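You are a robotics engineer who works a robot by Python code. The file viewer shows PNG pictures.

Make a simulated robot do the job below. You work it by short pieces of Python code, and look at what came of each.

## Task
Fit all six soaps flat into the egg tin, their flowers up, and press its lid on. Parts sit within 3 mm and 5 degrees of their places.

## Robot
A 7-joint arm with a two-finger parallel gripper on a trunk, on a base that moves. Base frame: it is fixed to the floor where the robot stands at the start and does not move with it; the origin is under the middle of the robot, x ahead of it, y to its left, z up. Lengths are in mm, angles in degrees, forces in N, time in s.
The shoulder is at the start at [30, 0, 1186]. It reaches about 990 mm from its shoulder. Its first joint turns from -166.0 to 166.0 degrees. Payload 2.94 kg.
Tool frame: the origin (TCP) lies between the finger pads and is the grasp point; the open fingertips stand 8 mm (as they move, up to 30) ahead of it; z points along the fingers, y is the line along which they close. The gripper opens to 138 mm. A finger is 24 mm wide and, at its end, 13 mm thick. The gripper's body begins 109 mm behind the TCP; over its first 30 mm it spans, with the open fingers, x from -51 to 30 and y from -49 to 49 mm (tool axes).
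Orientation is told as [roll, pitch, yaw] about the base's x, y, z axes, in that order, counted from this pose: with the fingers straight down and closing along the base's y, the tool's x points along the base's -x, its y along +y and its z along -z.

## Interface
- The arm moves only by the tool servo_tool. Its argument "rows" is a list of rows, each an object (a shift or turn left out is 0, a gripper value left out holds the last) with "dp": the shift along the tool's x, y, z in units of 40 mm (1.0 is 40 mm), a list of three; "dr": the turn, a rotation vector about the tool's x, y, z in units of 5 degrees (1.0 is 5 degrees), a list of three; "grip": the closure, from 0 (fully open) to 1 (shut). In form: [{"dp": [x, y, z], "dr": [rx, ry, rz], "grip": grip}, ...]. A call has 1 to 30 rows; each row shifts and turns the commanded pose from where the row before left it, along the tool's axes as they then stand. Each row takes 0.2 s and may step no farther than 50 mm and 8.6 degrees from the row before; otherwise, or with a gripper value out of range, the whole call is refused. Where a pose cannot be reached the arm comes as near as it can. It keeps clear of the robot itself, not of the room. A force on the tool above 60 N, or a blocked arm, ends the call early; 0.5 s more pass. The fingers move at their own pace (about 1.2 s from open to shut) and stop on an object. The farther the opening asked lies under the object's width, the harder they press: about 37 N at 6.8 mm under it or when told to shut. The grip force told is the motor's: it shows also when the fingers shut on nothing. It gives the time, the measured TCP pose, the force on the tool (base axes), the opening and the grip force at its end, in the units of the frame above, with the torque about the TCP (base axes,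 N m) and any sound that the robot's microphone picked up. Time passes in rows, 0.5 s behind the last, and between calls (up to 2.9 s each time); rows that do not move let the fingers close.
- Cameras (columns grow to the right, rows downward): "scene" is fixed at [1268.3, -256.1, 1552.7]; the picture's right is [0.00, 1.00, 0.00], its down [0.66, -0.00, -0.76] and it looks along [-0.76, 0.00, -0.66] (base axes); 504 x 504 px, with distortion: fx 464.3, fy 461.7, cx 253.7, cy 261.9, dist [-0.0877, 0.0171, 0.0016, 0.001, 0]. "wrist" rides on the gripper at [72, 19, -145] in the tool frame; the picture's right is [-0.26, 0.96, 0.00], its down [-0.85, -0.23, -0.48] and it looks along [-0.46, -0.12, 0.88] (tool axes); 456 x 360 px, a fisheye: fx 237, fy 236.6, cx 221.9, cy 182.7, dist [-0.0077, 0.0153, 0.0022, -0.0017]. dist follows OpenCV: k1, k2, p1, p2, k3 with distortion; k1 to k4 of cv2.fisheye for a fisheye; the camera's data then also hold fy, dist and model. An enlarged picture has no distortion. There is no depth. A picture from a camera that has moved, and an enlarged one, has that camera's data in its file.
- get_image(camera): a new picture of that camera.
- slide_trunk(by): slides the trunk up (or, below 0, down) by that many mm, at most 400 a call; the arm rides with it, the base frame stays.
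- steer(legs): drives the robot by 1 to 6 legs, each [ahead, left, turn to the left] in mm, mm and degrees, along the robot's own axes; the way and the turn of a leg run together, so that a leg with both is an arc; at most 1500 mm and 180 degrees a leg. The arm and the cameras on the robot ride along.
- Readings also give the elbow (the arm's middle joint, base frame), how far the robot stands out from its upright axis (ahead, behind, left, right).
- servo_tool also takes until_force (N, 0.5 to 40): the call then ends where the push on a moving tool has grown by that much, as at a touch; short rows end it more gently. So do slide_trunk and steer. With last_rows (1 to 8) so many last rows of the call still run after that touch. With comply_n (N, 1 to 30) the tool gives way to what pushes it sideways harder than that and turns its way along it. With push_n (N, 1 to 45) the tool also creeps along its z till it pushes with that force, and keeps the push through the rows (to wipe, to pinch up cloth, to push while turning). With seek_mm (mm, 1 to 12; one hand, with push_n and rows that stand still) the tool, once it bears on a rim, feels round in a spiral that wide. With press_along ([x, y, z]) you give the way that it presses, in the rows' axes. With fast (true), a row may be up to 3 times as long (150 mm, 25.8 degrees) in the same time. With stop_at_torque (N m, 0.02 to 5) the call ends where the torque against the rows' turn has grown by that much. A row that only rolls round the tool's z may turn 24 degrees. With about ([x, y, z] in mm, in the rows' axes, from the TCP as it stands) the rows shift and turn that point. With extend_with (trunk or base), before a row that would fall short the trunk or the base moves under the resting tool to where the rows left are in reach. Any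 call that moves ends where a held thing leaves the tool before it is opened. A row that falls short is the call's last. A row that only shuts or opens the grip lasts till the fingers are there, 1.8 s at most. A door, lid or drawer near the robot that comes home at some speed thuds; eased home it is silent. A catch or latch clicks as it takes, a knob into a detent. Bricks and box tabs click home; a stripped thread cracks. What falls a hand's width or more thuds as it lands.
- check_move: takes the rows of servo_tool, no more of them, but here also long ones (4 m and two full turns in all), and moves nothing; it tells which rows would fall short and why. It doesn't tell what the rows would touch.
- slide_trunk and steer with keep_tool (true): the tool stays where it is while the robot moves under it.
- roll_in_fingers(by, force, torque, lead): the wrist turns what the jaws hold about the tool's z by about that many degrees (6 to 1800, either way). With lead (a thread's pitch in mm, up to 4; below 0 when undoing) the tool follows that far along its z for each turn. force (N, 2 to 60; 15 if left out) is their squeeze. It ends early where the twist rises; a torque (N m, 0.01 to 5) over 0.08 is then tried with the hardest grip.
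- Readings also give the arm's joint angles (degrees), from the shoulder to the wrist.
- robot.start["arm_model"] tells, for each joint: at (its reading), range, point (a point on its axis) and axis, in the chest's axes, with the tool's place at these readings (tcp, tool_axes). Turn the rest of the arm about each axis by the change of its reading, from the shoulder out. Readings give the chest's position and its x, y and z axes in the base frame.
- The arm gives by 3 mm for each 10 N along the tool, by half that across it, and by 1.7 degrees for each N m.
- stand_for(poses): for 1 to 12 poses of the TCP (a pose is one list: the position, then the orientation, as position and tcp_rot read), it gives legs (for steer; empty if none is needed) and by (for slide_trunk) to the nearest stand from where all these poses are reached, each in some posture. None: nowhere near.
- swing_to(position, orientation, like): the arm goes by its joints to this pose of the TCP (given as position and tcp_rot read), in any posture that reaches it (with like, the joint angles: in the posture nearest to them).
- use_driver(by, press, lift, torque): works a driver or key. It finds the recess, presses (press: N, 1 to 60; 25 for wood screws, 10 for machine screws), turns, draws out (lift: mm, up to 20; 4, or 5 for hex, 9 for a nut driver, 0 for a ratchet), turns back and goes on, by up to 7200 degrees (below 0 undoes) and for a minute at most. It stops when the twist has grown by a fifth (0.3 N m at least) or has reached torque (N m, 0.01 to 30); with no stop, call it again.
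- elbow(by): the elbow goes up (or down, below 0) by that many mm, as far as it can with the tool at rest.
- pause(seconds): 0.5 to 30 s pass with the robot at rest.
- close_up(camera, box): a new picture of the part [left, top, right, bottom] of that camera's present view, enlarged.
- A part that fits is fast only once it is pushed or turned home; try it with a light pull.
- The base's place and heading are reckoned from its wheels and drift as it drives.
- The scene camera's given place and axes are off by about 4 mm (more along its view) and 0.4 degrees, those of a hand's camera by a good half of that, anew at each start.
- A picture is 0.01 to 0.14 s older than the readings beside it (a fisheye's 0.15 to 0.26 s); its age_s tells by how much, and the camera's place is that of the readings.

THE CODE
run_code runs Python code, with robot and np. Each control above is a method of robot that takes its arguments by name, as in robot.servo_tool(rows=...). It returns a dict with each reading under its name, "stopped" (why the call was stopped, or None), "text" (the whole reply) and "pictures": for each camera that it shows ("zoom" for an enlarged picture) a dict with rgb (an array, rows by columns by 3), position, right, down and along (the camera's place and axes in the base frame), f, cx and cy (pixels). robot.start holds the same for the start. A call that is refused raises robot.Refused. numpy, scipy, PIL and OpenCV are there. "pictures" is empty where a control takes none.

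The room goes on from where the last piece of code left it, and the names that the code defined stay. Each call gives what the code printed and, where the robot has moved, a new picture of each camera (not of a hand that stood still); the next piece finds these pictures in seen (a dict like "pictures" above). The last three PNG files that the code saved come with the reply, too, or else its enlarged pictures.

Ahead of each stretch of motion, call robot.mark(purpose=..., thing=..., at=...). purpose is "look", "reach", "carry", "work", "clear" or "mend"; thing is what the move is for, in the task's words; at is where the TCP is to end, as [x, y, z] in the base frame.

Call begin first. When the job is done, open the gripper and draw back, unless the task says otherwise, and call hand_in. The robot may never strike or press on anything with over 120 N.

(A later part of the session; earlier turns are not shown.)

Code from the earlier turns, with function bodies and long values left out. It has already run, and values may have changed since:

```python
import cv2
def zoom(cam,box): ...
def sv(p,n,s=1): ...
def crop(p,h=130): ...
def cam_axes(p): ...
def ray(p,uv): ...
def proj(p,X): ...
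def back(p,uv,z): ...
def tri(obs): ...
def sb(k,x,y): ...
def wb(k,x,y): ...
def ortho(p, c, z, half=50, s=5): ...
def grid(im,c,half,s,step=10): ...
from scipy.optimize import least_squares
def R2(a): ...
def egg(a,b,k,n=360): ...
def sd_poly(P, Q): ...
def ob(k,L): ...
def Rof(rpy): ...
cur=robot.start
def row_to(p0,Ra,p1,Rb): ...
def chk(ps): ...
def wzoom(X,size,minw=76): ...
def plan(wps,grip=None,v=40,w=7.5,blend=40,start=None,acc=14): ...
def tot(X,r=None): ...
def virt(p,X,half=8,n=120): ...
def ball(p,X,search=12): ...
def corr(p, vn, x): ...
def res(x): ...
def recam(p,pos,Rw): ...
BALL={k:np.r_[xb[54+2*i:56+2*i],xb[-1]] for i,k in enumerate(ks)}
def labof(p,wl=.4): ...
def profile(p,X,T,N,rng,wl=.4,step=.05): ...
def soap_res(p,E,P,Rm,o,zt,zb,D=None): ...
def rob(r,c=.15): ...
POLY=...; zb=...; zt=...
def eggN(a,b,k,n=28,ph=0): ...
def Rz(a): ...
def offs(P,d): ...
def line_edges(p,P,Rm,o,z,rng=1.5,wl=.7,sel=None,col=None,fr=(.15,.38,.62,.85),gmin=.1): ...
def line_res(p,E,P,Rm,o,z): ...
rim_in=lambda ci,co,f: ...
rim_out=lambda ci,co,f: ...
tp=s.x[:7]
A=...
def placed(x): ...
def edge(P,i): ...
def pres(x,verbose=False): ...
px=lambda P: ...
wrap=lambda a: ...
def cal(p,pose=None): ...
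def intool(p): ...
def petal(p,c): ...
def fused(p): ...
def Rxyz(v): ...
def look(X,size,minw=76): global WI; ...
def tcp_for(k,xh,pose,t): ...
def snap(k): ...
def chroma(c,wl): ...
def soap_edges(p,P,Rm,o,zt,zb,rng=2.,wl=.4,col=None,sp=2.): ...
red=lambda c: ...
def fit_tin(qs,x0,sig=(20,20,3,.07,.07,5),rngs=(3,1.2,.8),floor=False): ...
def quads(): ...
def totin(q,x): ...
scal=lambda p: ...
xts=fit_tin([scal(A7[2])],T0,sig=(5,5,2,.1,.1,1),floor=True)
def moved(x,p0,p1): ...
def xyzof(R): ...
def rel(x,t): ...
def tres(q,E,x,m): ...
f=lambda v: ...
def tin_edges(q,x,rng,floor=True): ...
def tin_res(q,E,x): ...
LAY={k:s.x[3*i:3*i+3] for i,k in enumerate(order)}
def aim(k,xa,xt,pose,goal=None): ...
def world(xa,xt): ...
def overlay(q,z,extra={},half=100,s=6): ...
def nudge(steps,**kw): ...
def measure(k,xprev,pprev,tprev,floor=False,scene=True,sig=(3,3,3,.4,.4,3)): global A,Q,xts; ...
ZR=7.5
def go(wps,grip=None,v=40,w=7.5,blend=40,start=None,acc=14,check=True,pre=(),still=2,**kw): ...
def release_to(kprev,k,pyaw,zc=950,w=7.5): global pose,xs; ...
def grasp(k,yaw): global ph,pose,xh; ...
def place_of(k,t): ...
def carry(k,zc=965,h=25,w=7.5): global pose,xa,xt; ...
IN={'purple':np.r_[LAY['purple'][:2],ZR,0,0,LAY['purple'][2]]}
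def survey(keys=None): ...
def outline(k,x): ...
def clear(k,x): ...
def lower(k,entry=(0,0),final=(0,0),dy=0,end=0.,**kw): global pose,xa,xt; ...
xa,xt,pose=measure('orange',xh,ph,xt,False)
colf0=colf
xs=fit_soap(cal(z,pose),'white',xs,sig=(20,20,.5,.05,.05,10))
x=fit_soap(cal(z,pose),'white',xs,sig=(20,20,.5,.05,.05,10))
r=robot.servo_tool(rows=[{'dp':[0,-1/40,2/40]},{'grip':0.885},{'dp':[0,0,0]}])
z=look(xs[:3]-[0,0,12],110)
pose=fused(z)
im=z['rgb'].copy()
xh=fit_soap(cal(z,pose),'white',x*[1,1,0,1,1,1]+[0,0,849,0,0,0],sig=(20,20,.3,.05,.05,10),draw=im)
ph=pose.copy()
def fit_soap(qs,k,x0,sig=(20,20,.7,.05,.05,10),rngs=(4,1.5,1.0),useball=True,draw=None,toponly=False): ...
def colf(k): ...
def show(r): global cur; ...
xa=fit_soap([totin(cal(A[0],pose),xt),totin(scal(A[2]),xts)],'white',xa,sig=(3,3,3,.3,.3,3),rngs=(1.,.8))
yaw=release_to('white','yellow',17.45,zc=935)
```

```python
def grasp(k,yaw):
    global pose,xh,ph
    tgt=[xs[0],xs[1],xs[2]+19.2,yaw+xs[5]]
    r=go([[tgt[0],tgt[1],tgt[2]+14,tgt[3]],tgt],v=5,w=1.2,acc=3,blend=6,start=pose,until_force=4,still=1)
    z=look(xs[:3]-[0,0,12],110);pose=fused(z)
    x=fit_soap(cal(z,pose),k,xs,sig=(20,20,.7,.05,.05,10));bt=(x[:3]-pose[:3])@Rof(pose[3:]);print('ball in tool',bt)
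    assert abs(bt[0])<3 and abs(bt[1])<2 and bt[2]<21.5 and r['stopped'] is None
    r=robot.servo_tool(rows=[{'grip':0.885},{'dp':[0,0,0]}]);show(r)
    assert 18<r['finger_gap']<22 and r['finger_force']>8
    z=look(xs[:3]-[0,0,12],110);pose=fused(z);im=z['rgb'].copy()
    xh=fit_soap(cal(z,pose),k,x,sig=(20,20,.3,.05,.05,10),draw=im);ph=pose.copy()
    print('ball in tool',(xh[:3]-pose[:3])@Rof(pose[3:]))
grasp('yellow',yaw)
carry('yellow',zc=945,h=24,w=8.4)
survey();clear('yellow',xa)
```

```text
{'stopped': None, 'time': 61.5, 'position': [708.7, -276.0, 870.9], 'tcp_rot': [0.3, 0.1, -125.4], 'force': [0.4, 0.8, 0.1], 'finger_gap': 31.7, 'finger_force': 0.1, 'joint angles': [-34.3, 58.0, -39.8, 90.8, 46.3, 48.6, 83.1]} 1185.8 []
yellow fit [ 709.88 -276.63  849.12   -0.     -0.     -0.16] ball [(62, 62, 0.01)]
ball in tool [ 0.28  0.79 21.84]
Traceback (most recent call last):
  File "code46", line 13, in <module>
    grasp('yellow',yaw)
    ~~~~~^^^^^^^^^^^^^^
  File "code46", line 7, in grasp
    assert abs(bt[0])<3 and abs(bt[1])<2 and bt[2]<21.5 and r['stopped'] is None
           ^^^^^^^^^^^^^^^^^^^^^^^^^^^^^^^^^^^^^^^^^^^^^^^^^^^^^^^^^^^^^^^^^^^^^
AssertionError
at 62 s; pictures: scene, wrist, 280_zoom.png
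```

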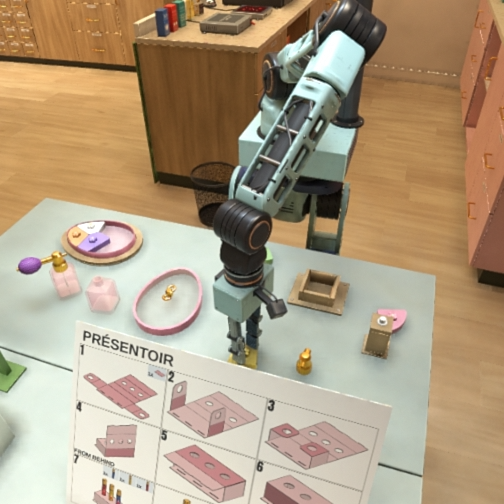

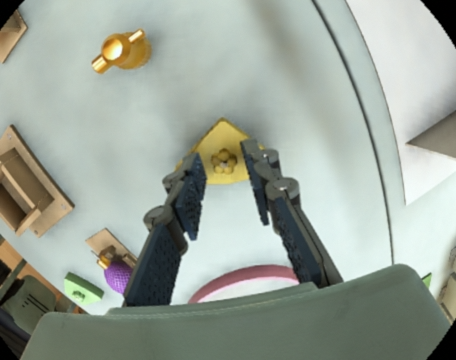

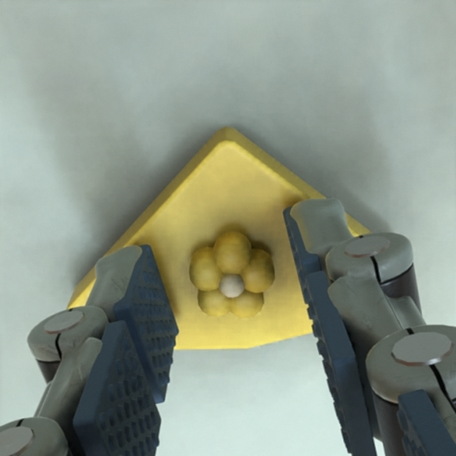

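```python
def close_on(k,bt,x):
    global pose,xh,ph
    rows=([{'dp':[0,0,float(.75*(bt[2]-19.2)/40)]}] if bt[2]>20.5 else [])+[{'grip':0.885},{'dp':[0,0,0]}]
    r=robot.servo_tool(rows=rows);show(r)
    assert 18<r['finger_gap']<22 and r['finger_force']>8
    z=look(xs[:3]-[0,0,12],110);pose=fused(z)
    xh=fit_soap(cal(z,pose),k,x,sig=(20,20,.5,.05,.05,10));ph=pose.copy()
    print('ball in tool',(xh[:3]-pose[:3])@Rof(pose[3:]))
def grasp(k,yaw):
    global pose
    tgt=[xs[0],xs[1],xs[2]+19.2,yaw+xs[5]]
    r=go([[tgt[0],tgt[1],tgt[2]+14,tgt[3]],tgt],v=5,w=1.2,acc=3,blend=6,start=pose,until_force=4,still=1)
    z=look(xs[:3]-[0,0,12],110);pose=fused(z)
    x=fit_soap(cal(z,pose),k,xs,sig=(20,20,.7,.05,.05,10));bt=(x[:3]-pose[:3])@Rof(pose[3:]);print('ball in tool',bt)
    assert abs(bt[0])<3.5 and abs(bt[1])<2.5 and bt[2]<24 and r['stopped'] is None
    close_on(k,bt,x)
close_on('yellow',[.28,.79,21.84],np.array([709.88,-276.63,849.12,0,0,-.16]))
carry('yellow',zc=945,h=24,w=8.4)
survey();clear('yellow',xa)
```

```text
{'stopped': None, 'time': 62.7, 'position': [708.8, -275.7, 866.9], 'tcp_rot': [0.3, 0.1, -125.4], 'force': [0.2, -0.2, 0.0], 'finger_gap': 19.3, 'finger_force': 13.7, 'joint angles': [-34.2, 58.2, -39.7, 90.7, 46.4, 48.4, 83.0]} 1185.8 ['mean force: [0.13, -0.14, 0.39]']
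yellow fit [ 710.05 -276.58  848.28   -0.      0.     -0.06] ball [(67, 67, 0.01)]
ball in tool [ 0.35  0.61 18.92]
[ 389.65 -614.85  875.82   17.07]
{'stopped': None, 'time': 67.8, 'position': [389.4, -614.8, 897.1], 'tcp_rot': [0.0, 0.2, 16.8], 'force': [-0.1, 0.5, -0.6], 'finger_gap': 19.3, 'finger_force': 14.3, 'joint angles': [36.2, 41.5, -11.8, 103.9, 13.1, 36.1, -90.9]} 1185.6 ['mean force: [0.25, -0.21, -0.41]']
pose [ 389.98 -614.51  897.36    0.09    0.15   16.89]
tin [ 338.48 -647.73  849.21    0.02   -0.03 -108.24] [(127, -0.0, 0.06), (80, -0.01, 0.06)]
tin [ 340.93 -647.53  849.76    0.09    0.02 -108.06] [(42, -0.05, 0.06), (62, -0.06, 0.08)]
pred [ -47.98   37.84   29.19    0.02   -0.24 -109.63]
yellow fit [ -47.81   37.65   29.74    0.06   -0.16 -109.63] ball [(61, 61, 0.05), (77, 74, 0.1)]
off [-3.43  2.55] -0.49 height over floor 22.24
purple fit [ 4.11 23.28  7.49  0.    0.   64.41] ball [(82, 82, 0.05)]
    purple off [ 0.02 -0.79] -0.03
orange fit [ 57.15  17.19   7.5    0.     0.   128.53] ball [(43, 42, 0.01)]
    orange off [-0.27  0.97] 0.1
white fit [ 41.74 -26.33   7.5    0.    -0.   113.42] ball [(59, 59, 0.01)]
    white off [1.48 1.25] 0.13
clearances yellow wall -3.92 {'purple': 5.77, 'orange': 43.62, 'white': 52.02}
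at 68 s; pictures: scene, wrist, a.png
```

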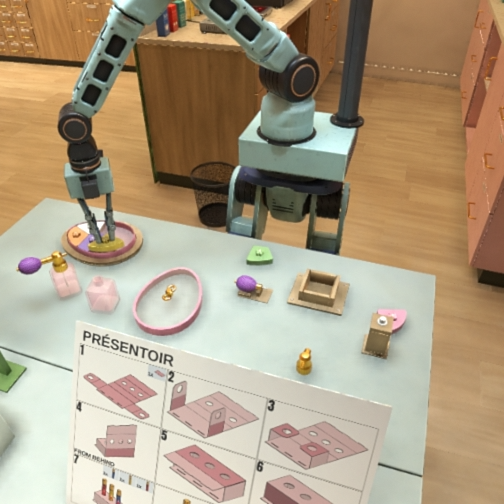

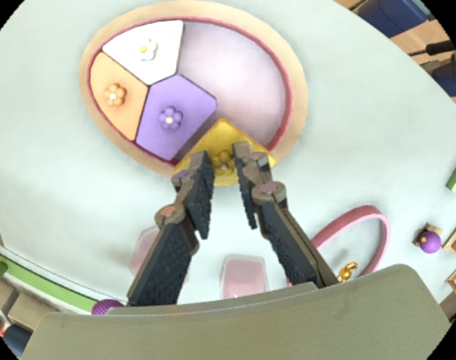

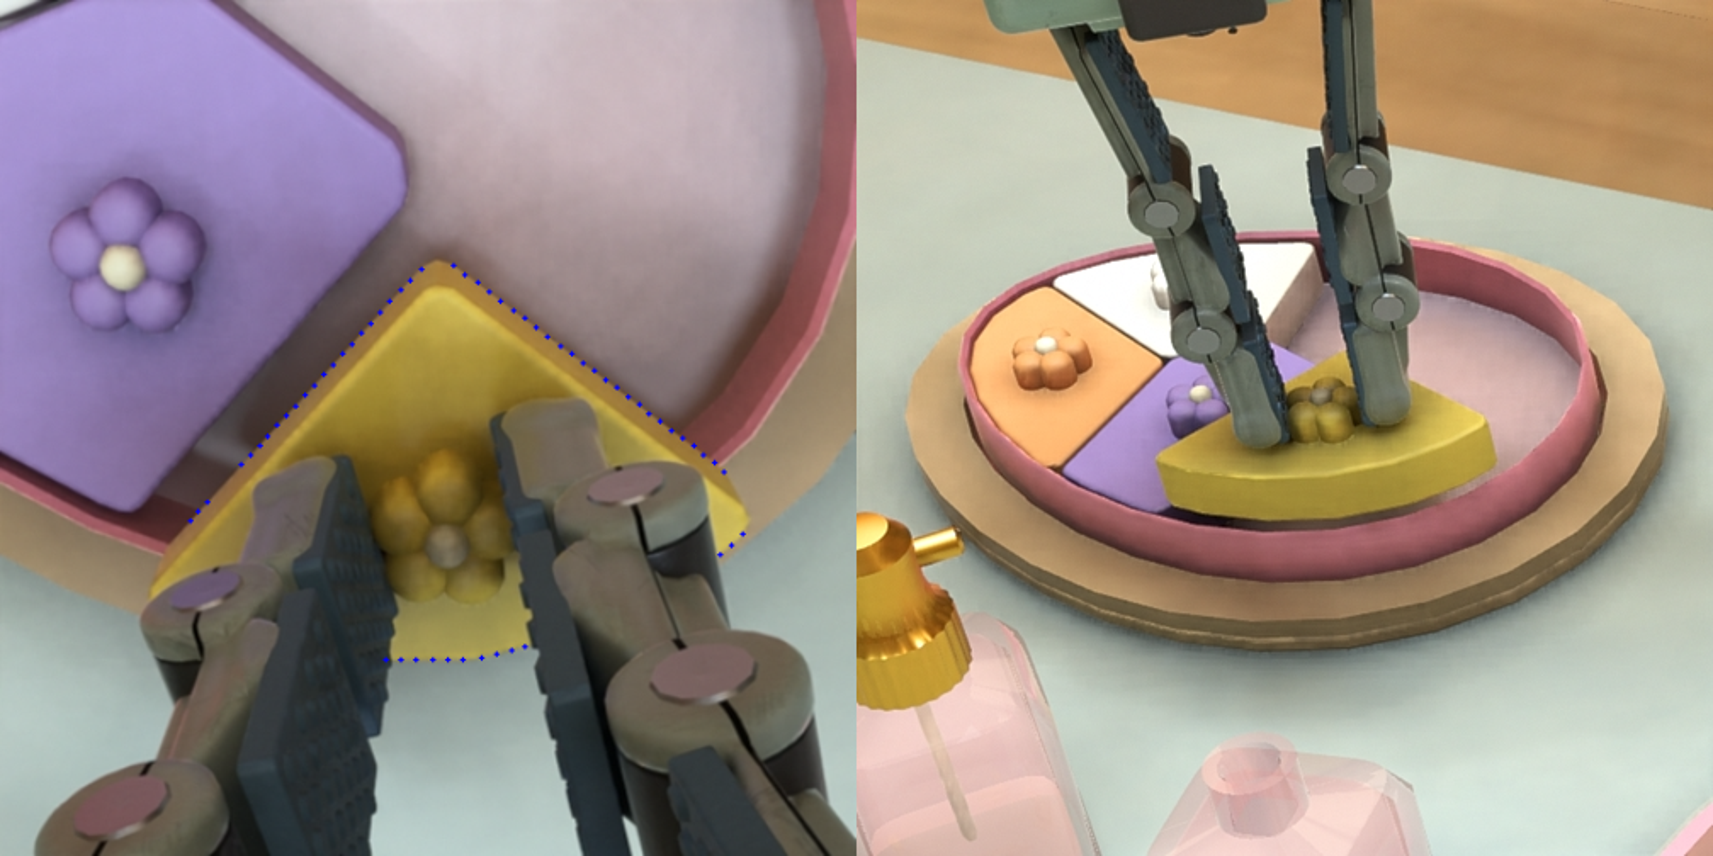

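```python
def align(k,entry=(0,0),h=20.3):
    global xa,xt,pose
    d=np.r_[LAY[k][:2]+entry-xa[:2],min(0,h-(xa[2]-ZR)),wrap(LAY[k][2]-xa[5])]
    nudge([d*.3,d*.45,d*.25,d*0,d*0],until_force=4)
    xa,xt,pose=measure(k,xh,ph,xt,False);clear(k,xa)
align('yellow',(.1,-.6))
```

```text
{'stopped': None, 'time': 69.0, 'position': [386.3, -618.3, 894.9], 'tcp_rot': [0.0, 0.2, 17.4], 'force': [-1.2, 0.5, -0.5], 'finger_gap': 19.3, 'finger_force': 14.7, 'joint angles': [37.0, 41.9, -11.6, 103.4, 12.9, 36.1, -91.8]} 1185.6 ['mean force: [-0.21, -0.17, -0.33]']
pose [ 387.3  -619.06  895.44    0.04    0.18   17.41]
tin [ 339.05 -648.67  848.62    0.01   -0.03 -108.13] [(125, 0.0, 0.06), (80, -0.0, 0.05)]
tin [ 340.92 -647.54  849.76    0.09    0.02 -108.05] [(41, -0.05, 0.07), (61, -0.07, 0.09)]
pred [ -43.44   35.95   27.87    0.03   -0.28 -109.22]
yellow fit [ -43.18   35.77   28.36    0.02   -0.05 -109.27] ball [(56, 56, 0.05), (76, 74, 0.05)]
off [1.21 0.68] -0.13 height over floor 20.86
clearances yellow wall -0.19 {'purple': 1.01, 'orange': 38.91, 'white': 46.89}
at 69 s; pictures: scene, wrist, a.png
```

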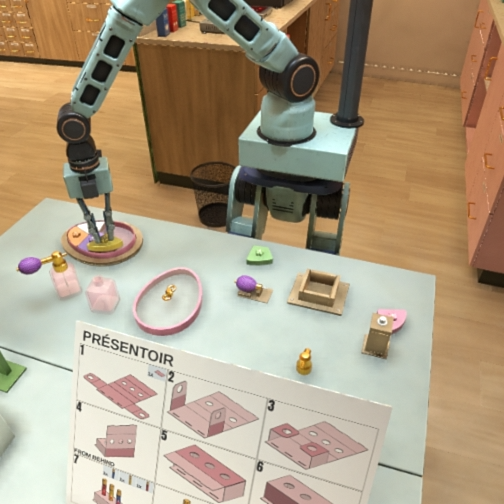

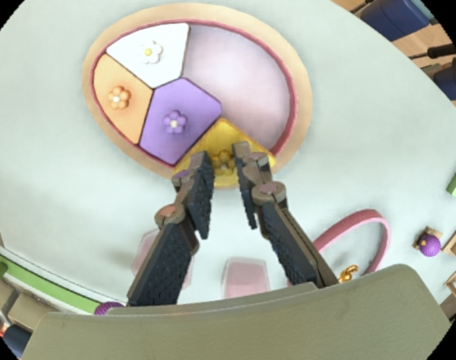

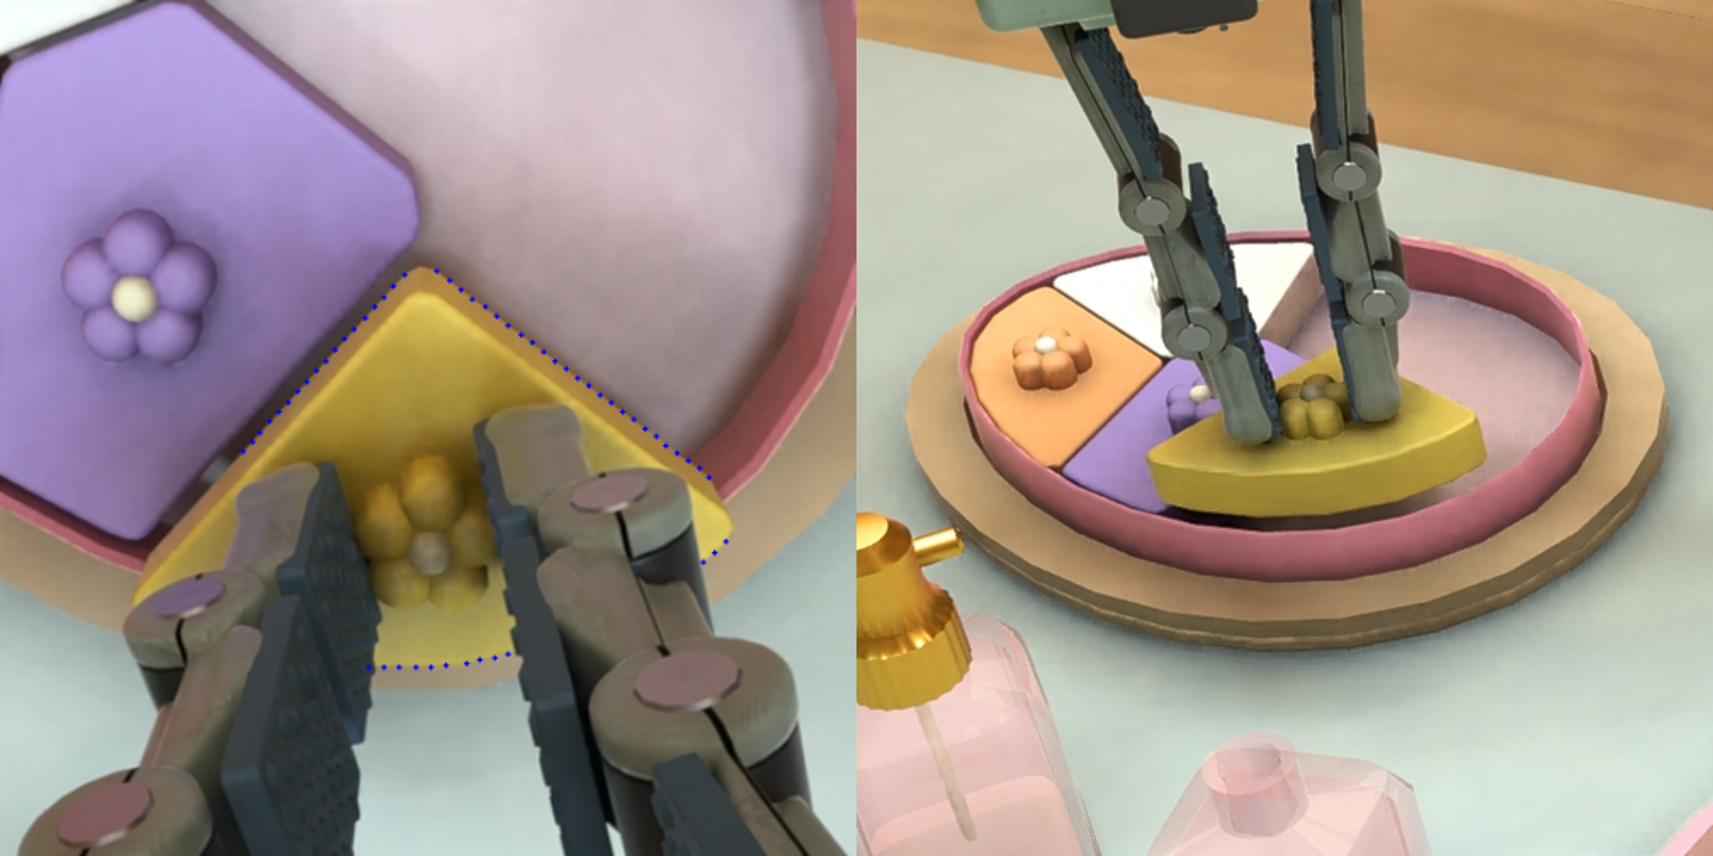

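```python
lower('yellow',(.4,-.3),(.3,0),end=-.1)
```

```text
{'stopped': None, 'time': 71.4, 'position': [385.0, -616.0, 876.4], 'tcp_rot': [0.1, 0.2, 17.9], 'force': [0.6, -0.8, -1.1], 'finger_gap': 19.3, 'finger_force': 14.1, 'joint angles': [37.7, 43.9, -10.7, 103.7, 13.1, 33.7, -92.5]} 1185.6 ['mean force: [-0.3, -0.28, -0.65]']
pose [ 385.26 -616.34  876.48    0.07    0.19   17.92]
tin [ 338.37 -648.    849.      0.02   -0.04 -108.09] [(131, -0.0, 0.06), (73, 0.0, 0.06)]
tin [ 340.95 -647.52  849.76    0.09    0.03 -108.09] [(42, -0.02, 0.08), (62, -0.05, 0.08)]
pred [ -44.93   34.04    8.52   -0.01   -0.28 -108.76]
yellow fit [ -44.78   33.88    9.19   -0.03   -0.19 -108.78] ball [(35, 35, 0.05), (36, 35, 0.05)]
off [-0.4  -1.21] 0.36 height over floor 1.69
clearances yellow wall 0.85 {'purple': 1.68, 'orange': 40.44, 'white': 47.42}
at 71 s; pictures: scene, wrist, a.png
```

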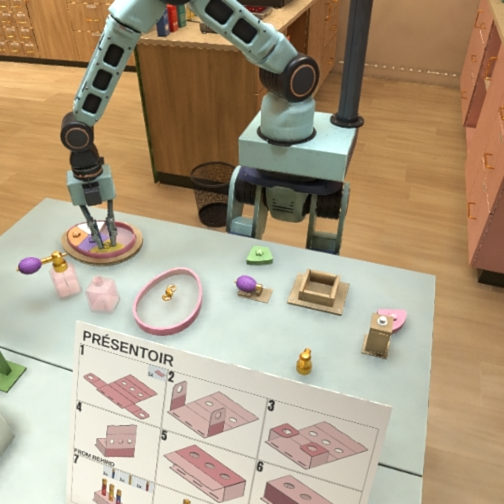

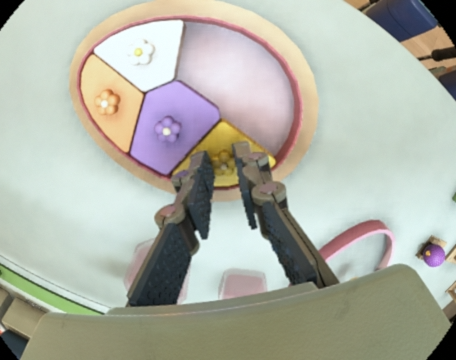

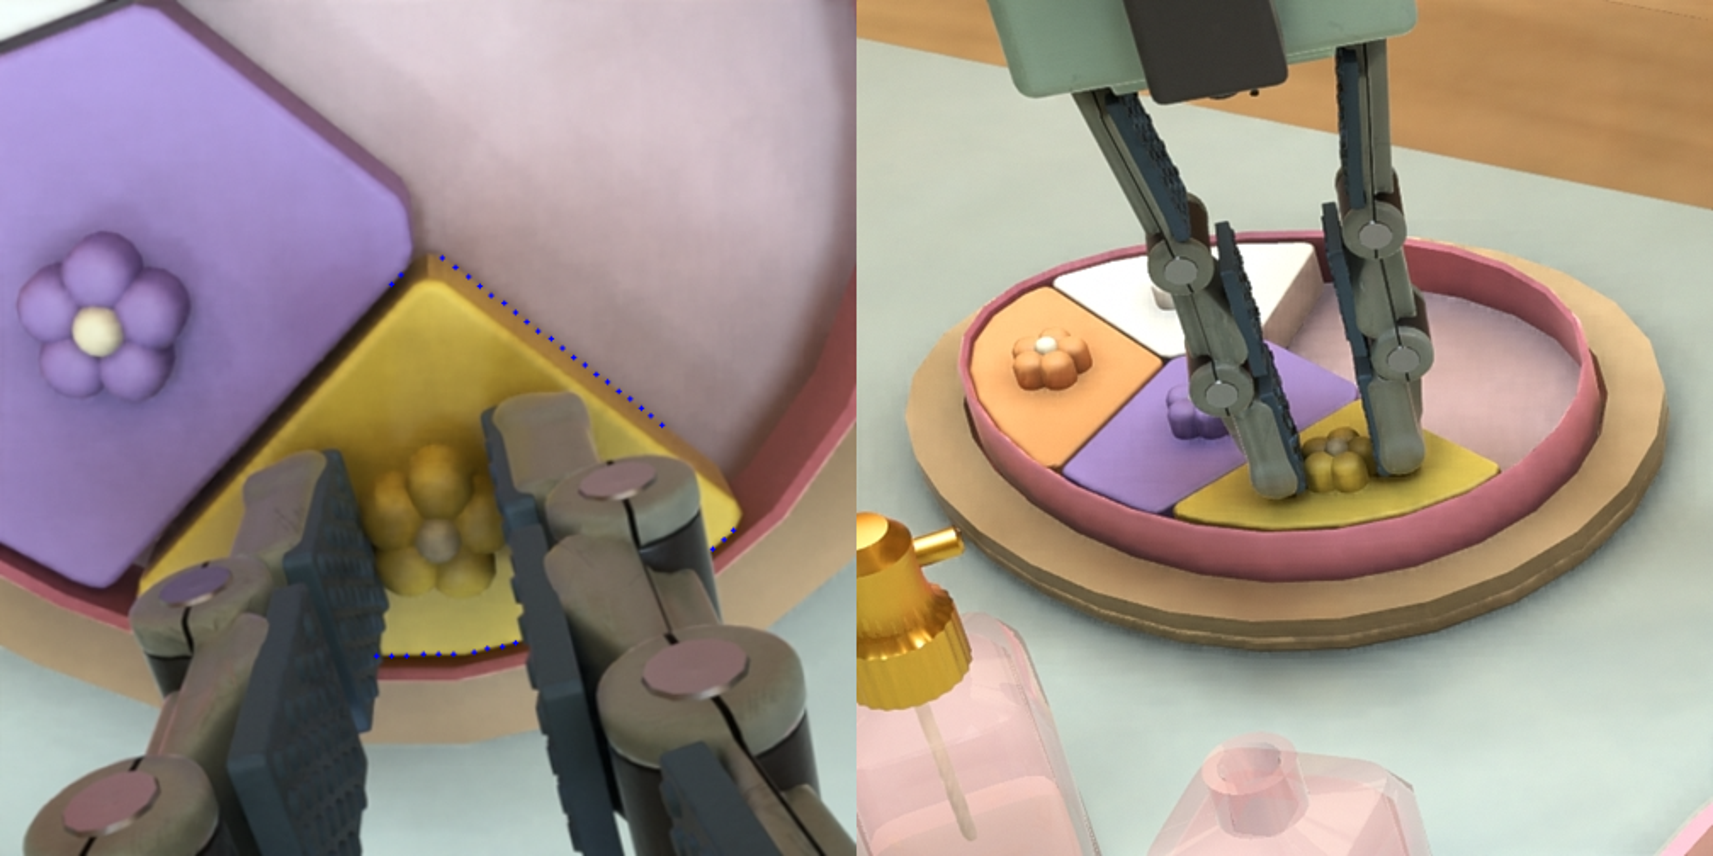

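```python
r=nudge([(.35,.65,-.2,-.1),(.25,.45,-.4,-.1),(0,0,-.7,0),(0,0,0,0),(0,0,0,0)],until_force=4)
xa,xt,pose=measure('yellow',xh,ph,xt,False);clear('yellow',xa)
```

```text
{'stopped': None, 'time': 72.6, 'position': [386.1, -617.4, 876.0], 'tcp_rot': [0.1, 0.2, 17.9], 'force': [-0.3, -0.2, 1.3], 'finger_gap': 19.3, 'finger_force': 14.5, 'joint angles': [37.7, 44.3, -10.7, 103.3, 13.1, 33.8, -92.4]} 1185.6 ['mean force: [0.15, 0.14, 0.41]']
pose [ 386.85 -617.35  876.15    0.09    0.17   17.91]
tin [ 338.6  -647.8   850.04    0.01   -0.02 -108.11] [(133, 0.0, 0.06), (72, 0.0, 0.05)]
tin [ 340.96 -647.53  849.76    0.09    0.03 -108.07] [(42, 0.0, 0.09), (61, -0.04, 0.1)]
pred [ -44.22   35.69    7.17    0.01   -0.23 -108.73]
yellow fit [ -43.94   35.52    7.78   -0.08   -0.28 -108.72] ball [(32, 32, 0.05), (36, 35, 0.05)]
off [0.44 0.42] 0.42 height over floor 0.28
clearances yellow wall -0.14 {'purple': 1.51, 'orange': 39.93, 'white': 47.28}
at 73 s; pictures: scene, wrist, a.png
```

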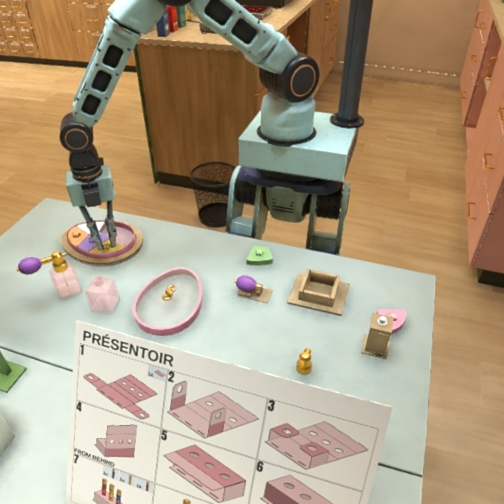

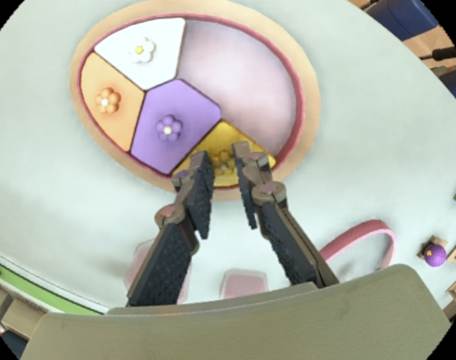

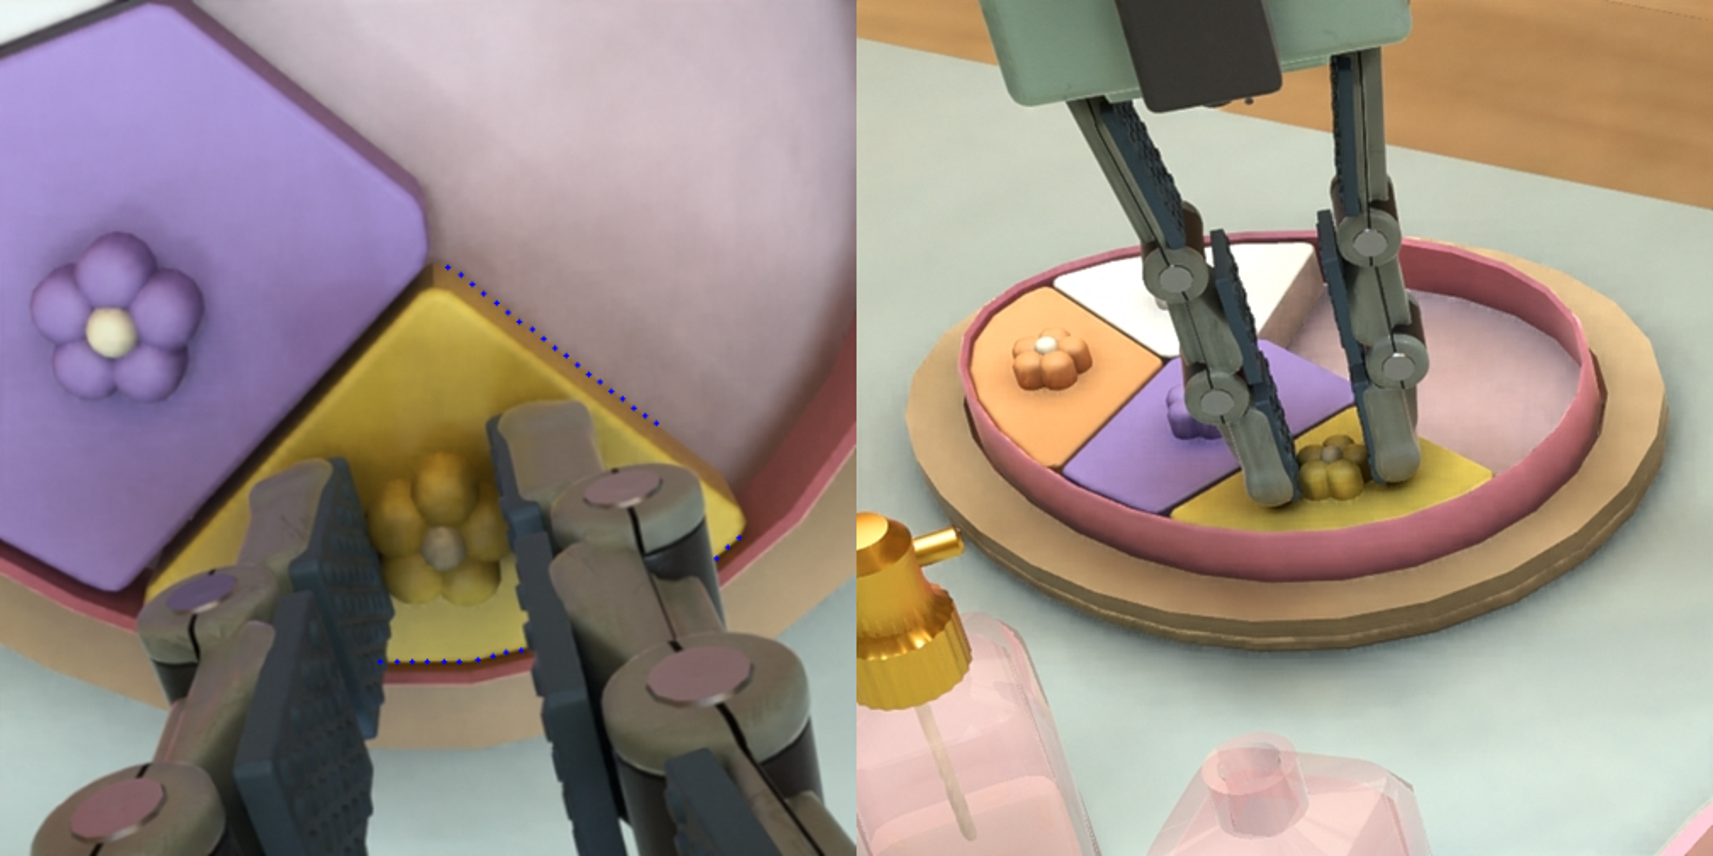

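```python
IN['yellow']=xa.copy()
tp[:4]=[338.6,-648.,849.3,-108.12]
BALL['pink']=BALL['pink']-[1.5,2.2,0]
yaw=release_to('yellow','pink',53.9,zc=945)
```

```text
{'stopped': None, 'time': 73.2, 'position': [387.3, -617.0, 874.0], 'tcp_rot': [0.2, 0.1, 17.5], 'force': [-0.6, 0.5, -0.1], 'finger_gap': 31.3, 'finger_force': 0.0, 'joint angles': [37.7, 44.5, -10.7, 103.2, 13.3, 33.7, -92.2]} 1185.6 ['mean force: [-0.03, -0.18, 0.42]']
{'stopped': None, 'time': 77.7, 'position': [619.5, 25.2, 898.7], 'tcp_rot': [0.2, -0.1, 0.8], 'force': [0.0, -0.7, 0.5], 'finger_gap': 31.3, 'finger_force': 0.1, 'joint angles': [-51.4, 41.2, -12.0, 104.4, 13.7, 35.6, 12.2]} 1186.1 ['mean force: [0.16, 0.25, -0.38]']
[619.95  25.11 898.62   0.16  -0.12   0.81]
pink fit [617.75  26.95 848.13  -0.    -0.    -0.1 ] ball [(81, 69, 0.05)]
at 78 s; pictures: scene, wrist, a.png
```

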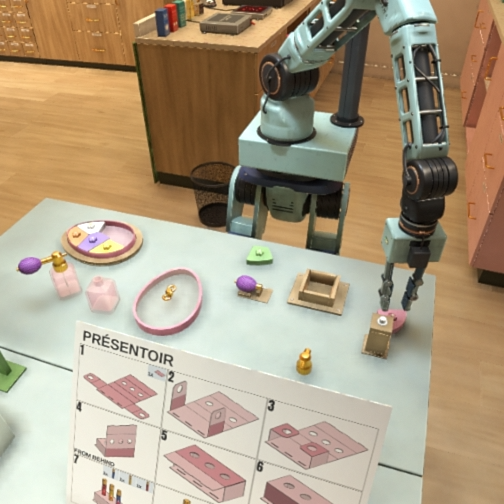

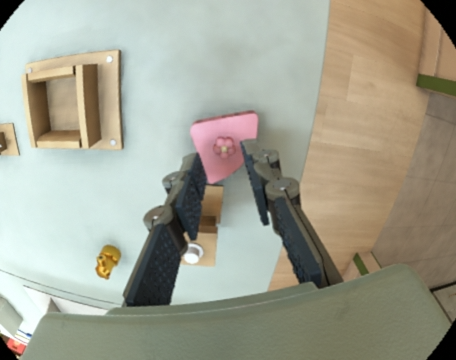

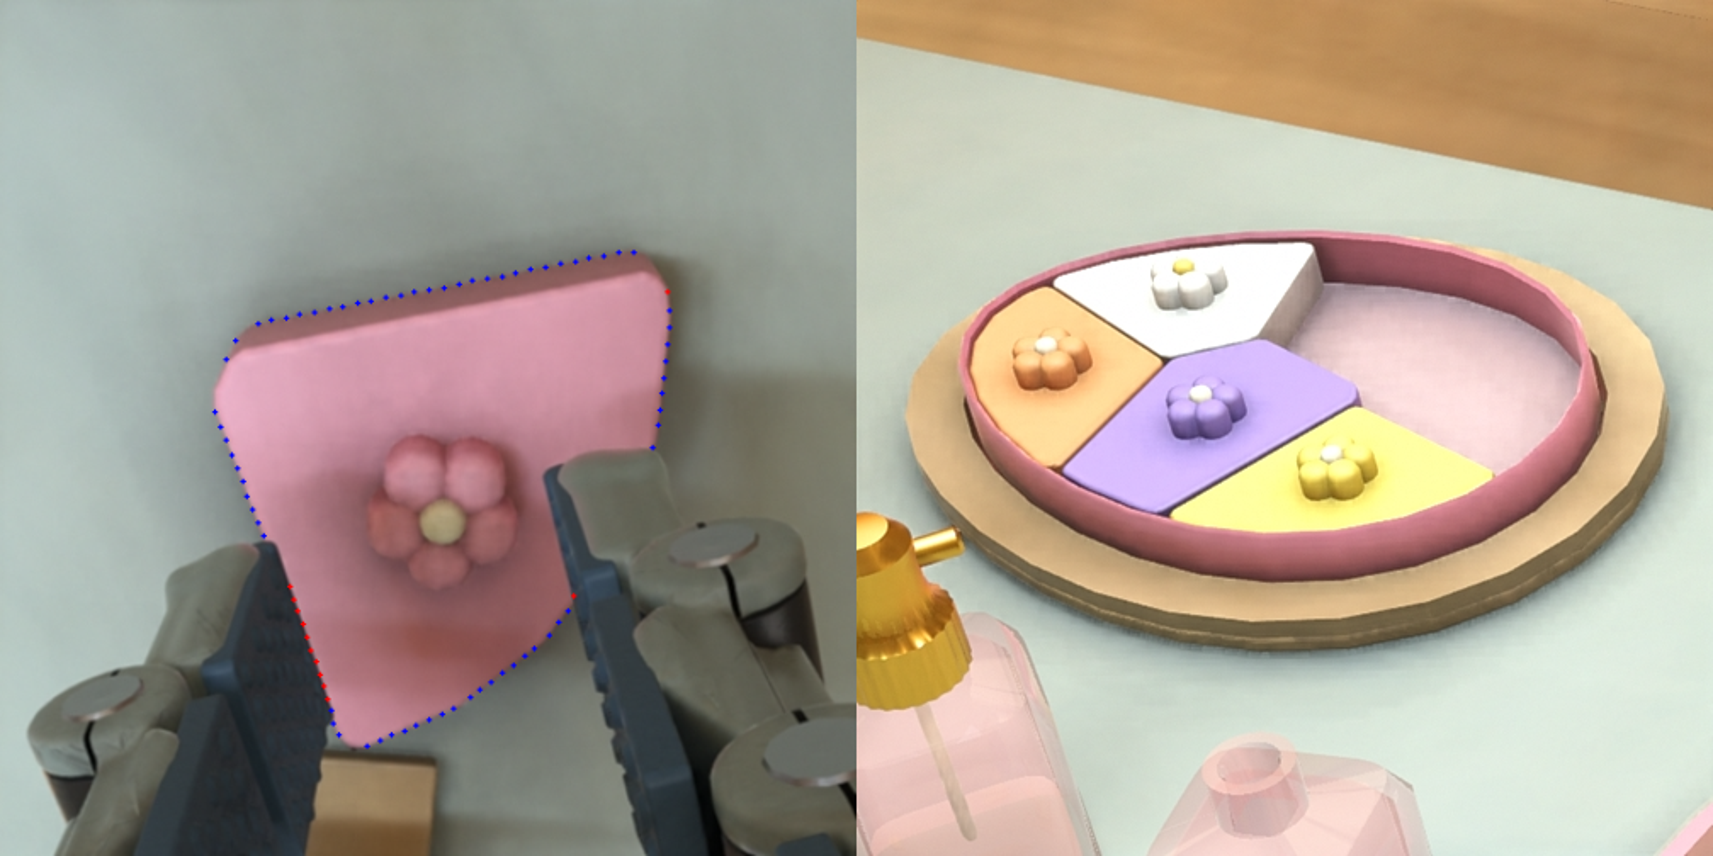

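```python
grasp('pink',yaw)
tp[:2]=[339.5,-649]
carry('pink',zc=950,h=23,w=8)
survey();clear('pink',xa)
```

```text
{'stopped': None, 'time': 79.7, 'position': [619.1, 26.5, 867.6], 'tcp_rot': [0.2, -0.1, 0.8], 'force': [-0.1, 0.6, -0.1], 'finger_gap': 31.3, 'finger_force': 0.0, 'joint angles': [-50.8, 44.8, -10.8, 104.2, 14.4, 32.2, 11.8]} 1186.1 []
pink fit [618.03  25.61 847.53  -0.01  -0.01  -0.13] ball [(64, 62, 0.05)]
ball in tool [ 0.96 -0.23 20.84]
{'stopped': None, 'time': 80.9, 'position': [619.2, 26.0, 868.0], 'tcp_rot': [0.1, 0.1, 0.7], 'force': [-1.0, -0.6, -1.1], 'finger_gap': 18.8, 'finger_force': 14.1, 'joint angles': [-50.6, 45.0, -10.7, 103.9, 14.4, 32.6, 11.8]} 1186.1 ['mean force: [-0.2, 0.27, 0.16]']
pink fit [618.47  26.69 848.88  -0.01  -0.01  -0.13] ball [(60, 58, 0.05)]
ball in tool [ 0.27  0.48 19.6 ]
[ 344.07 -586.69  876.4    53.82]
{'stopped': None, 'time': 85.8, 'position': [343.3, -587.5, 897.9], 'tcp_rot': [-0.2, 0.1, 53.8], 'force': [-0.4, 1.1, -0.7], 'finger_gap': 18.8, 'finger_force': 14.2, 'joint angles': [44.1, 36.5, -6.3, 113.5, 7.5, 30.0, -127.6]} 1185.8 ['mean force: [0.21, 0.03, -0.84]']
pose [ 344.2  -587.82  897.97   -0.27    0.08   53.82]
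tin [ 339.24 -649.2   850.22   -0.     -0.02 -108.12] [(111, -0.0, 0.06), (35, 0.05, 0.07)]
tin [ 340.91 -647.51  849.76    0.09    0.03 -107.94] [(34, -0.01, 0.07), (48, -0.05, 0.12)]
pred [-59.72 -14.81  28.15   0.37  -0.07 161.02]
pink fit [-59.33 -15.13  29.33   0.75   0.07 160.69] ball [(58, 55, 0.05), (17, 8, 0.31)]
off [1.18 0.49] -0.33 height over floor 21.83
purple fit [ 4.51 23.28  7.49  0.    0.   64.42] ball [(73, 71, 0.1)]
    purple off [ 0.41 -0.8 ] -0.01
orange fit [ 57.17  17.2    7.5    0.     0.   128.33] ball [(43, 42, 0.05)]
    orange off [-0.25  0.99] -0.1
white fit [ 41.6  -25.97   7.49   0.     0.   113.23] ball [(69, 59, 0.05)]
    white off [1.34 1.61] -0.06
yellow fit [ -43.46   35.5     7.5     0.      0.   -109.39] ball [(29, 28, 0.01)]
    yellow off [0.92 0.41] -0.25
clearances pink wall 0.47 {'purple': 0.32, 'orange': 57.91, 'white': 40.69, 'yellow': 1.44}
at 86 s; pictures: scene, wrist, a.png
```

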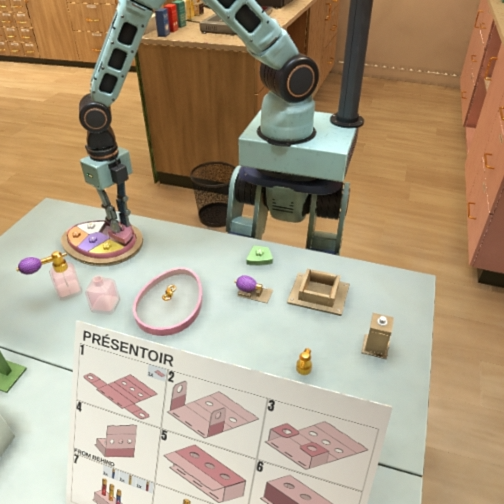

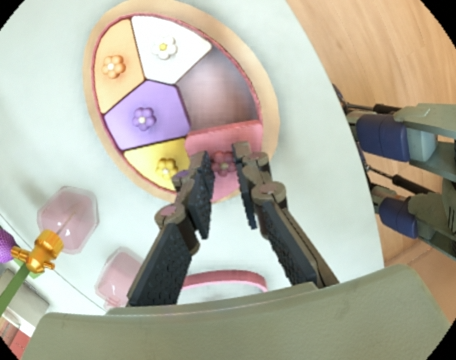

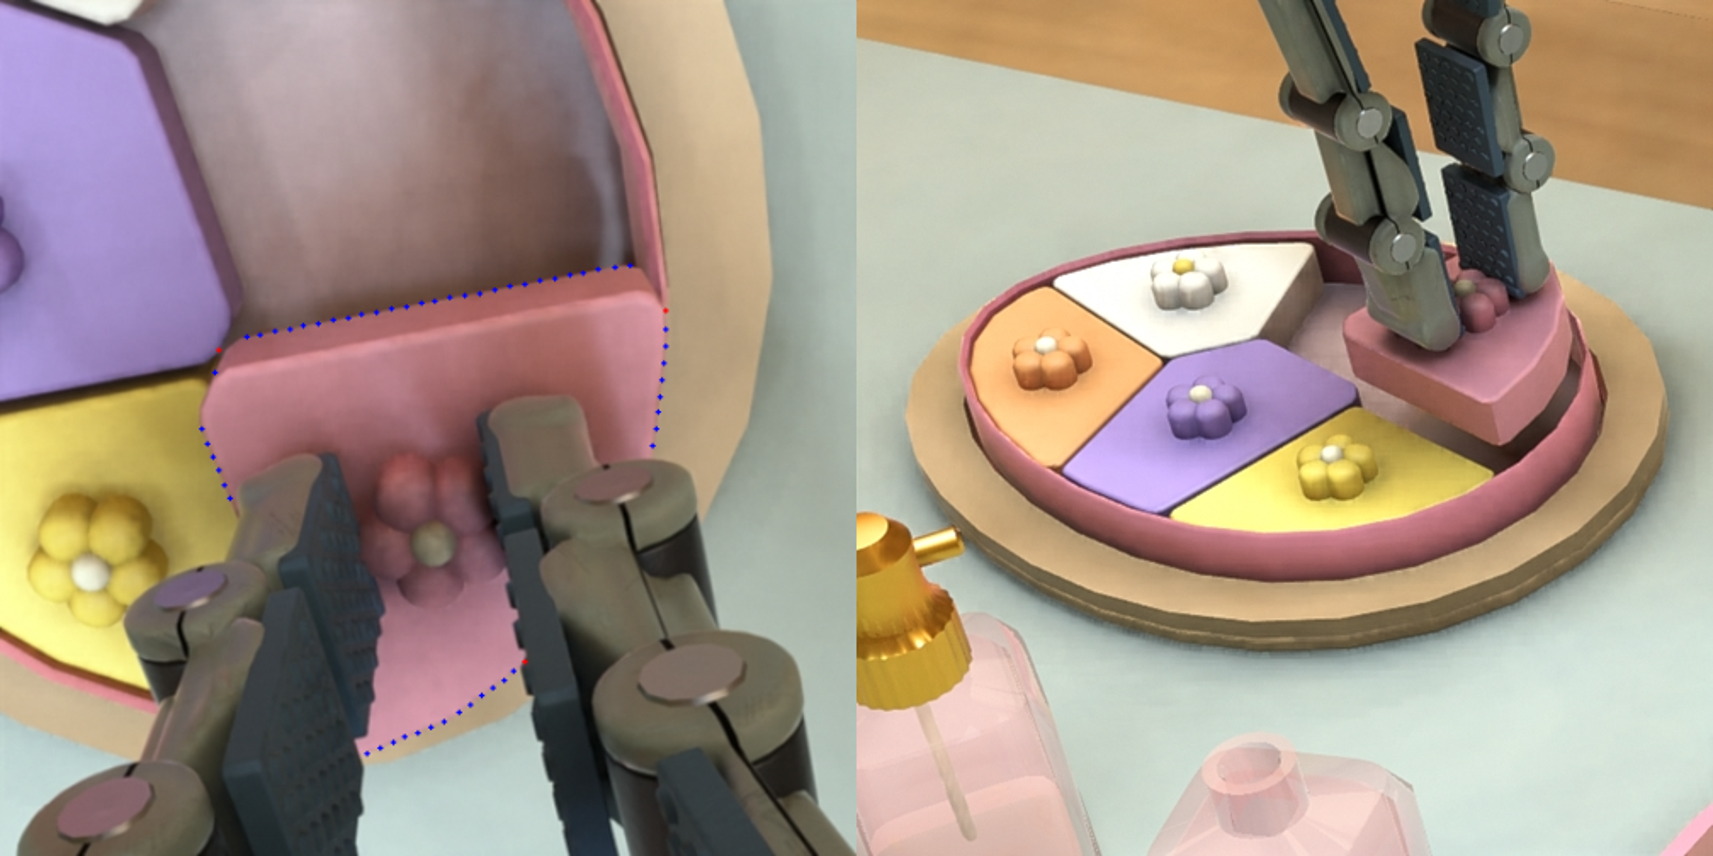

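```python
lower('pink',(.1,0),(.1,0),dy=-.15,end=-.2)
```

```text
{'stopped': None, 'time': 88.2, 'position': [343.9, -586.1, 875.8], 'tcp_rot': [-0.2, 0.1, 53.8], 'force': [1.1, 0.3, -0.6], 'finger_gap': 18.8, 'finger_force': 14.0, 'joint angles': [44.6, 39.2, -5.5, 113.6, 7.7, 27.3, -127.7]} 1185.8 ['mean force: [0.2, -0.19, -0.31]']
pose [ 343.82 -585.81  875.98   -0.2     0.1    53.77]
tin [ 338.98 -648.99  848.94   -0.     -0.04 -108.18] [(122, 0.0, 0.06), (38, 0.06, 0.06)]
tin [ 341.05 -647.29  849.76    0.09    0.03 -107.95] [(36, -0.01, 0.07), (40, -0.09, 0.1)]
pred [-61.38 -15.59   7.43   0.28  -0.07 161.03]
pink fit [-61.25 -15.66   7.79   0.51   0.04 160.97] ball [(58, 56, 0.01), (10, 8, 0.1)]
off [-0.74 -0.04] -0.04 height over floor 0.29
clearances pink wall -0.61 {'purple': 2.25, 'orange': 59.92, 'white': 42.54, 'yellow': 2.38}
at 88 s; pictures: scene, wrist, a.png
```

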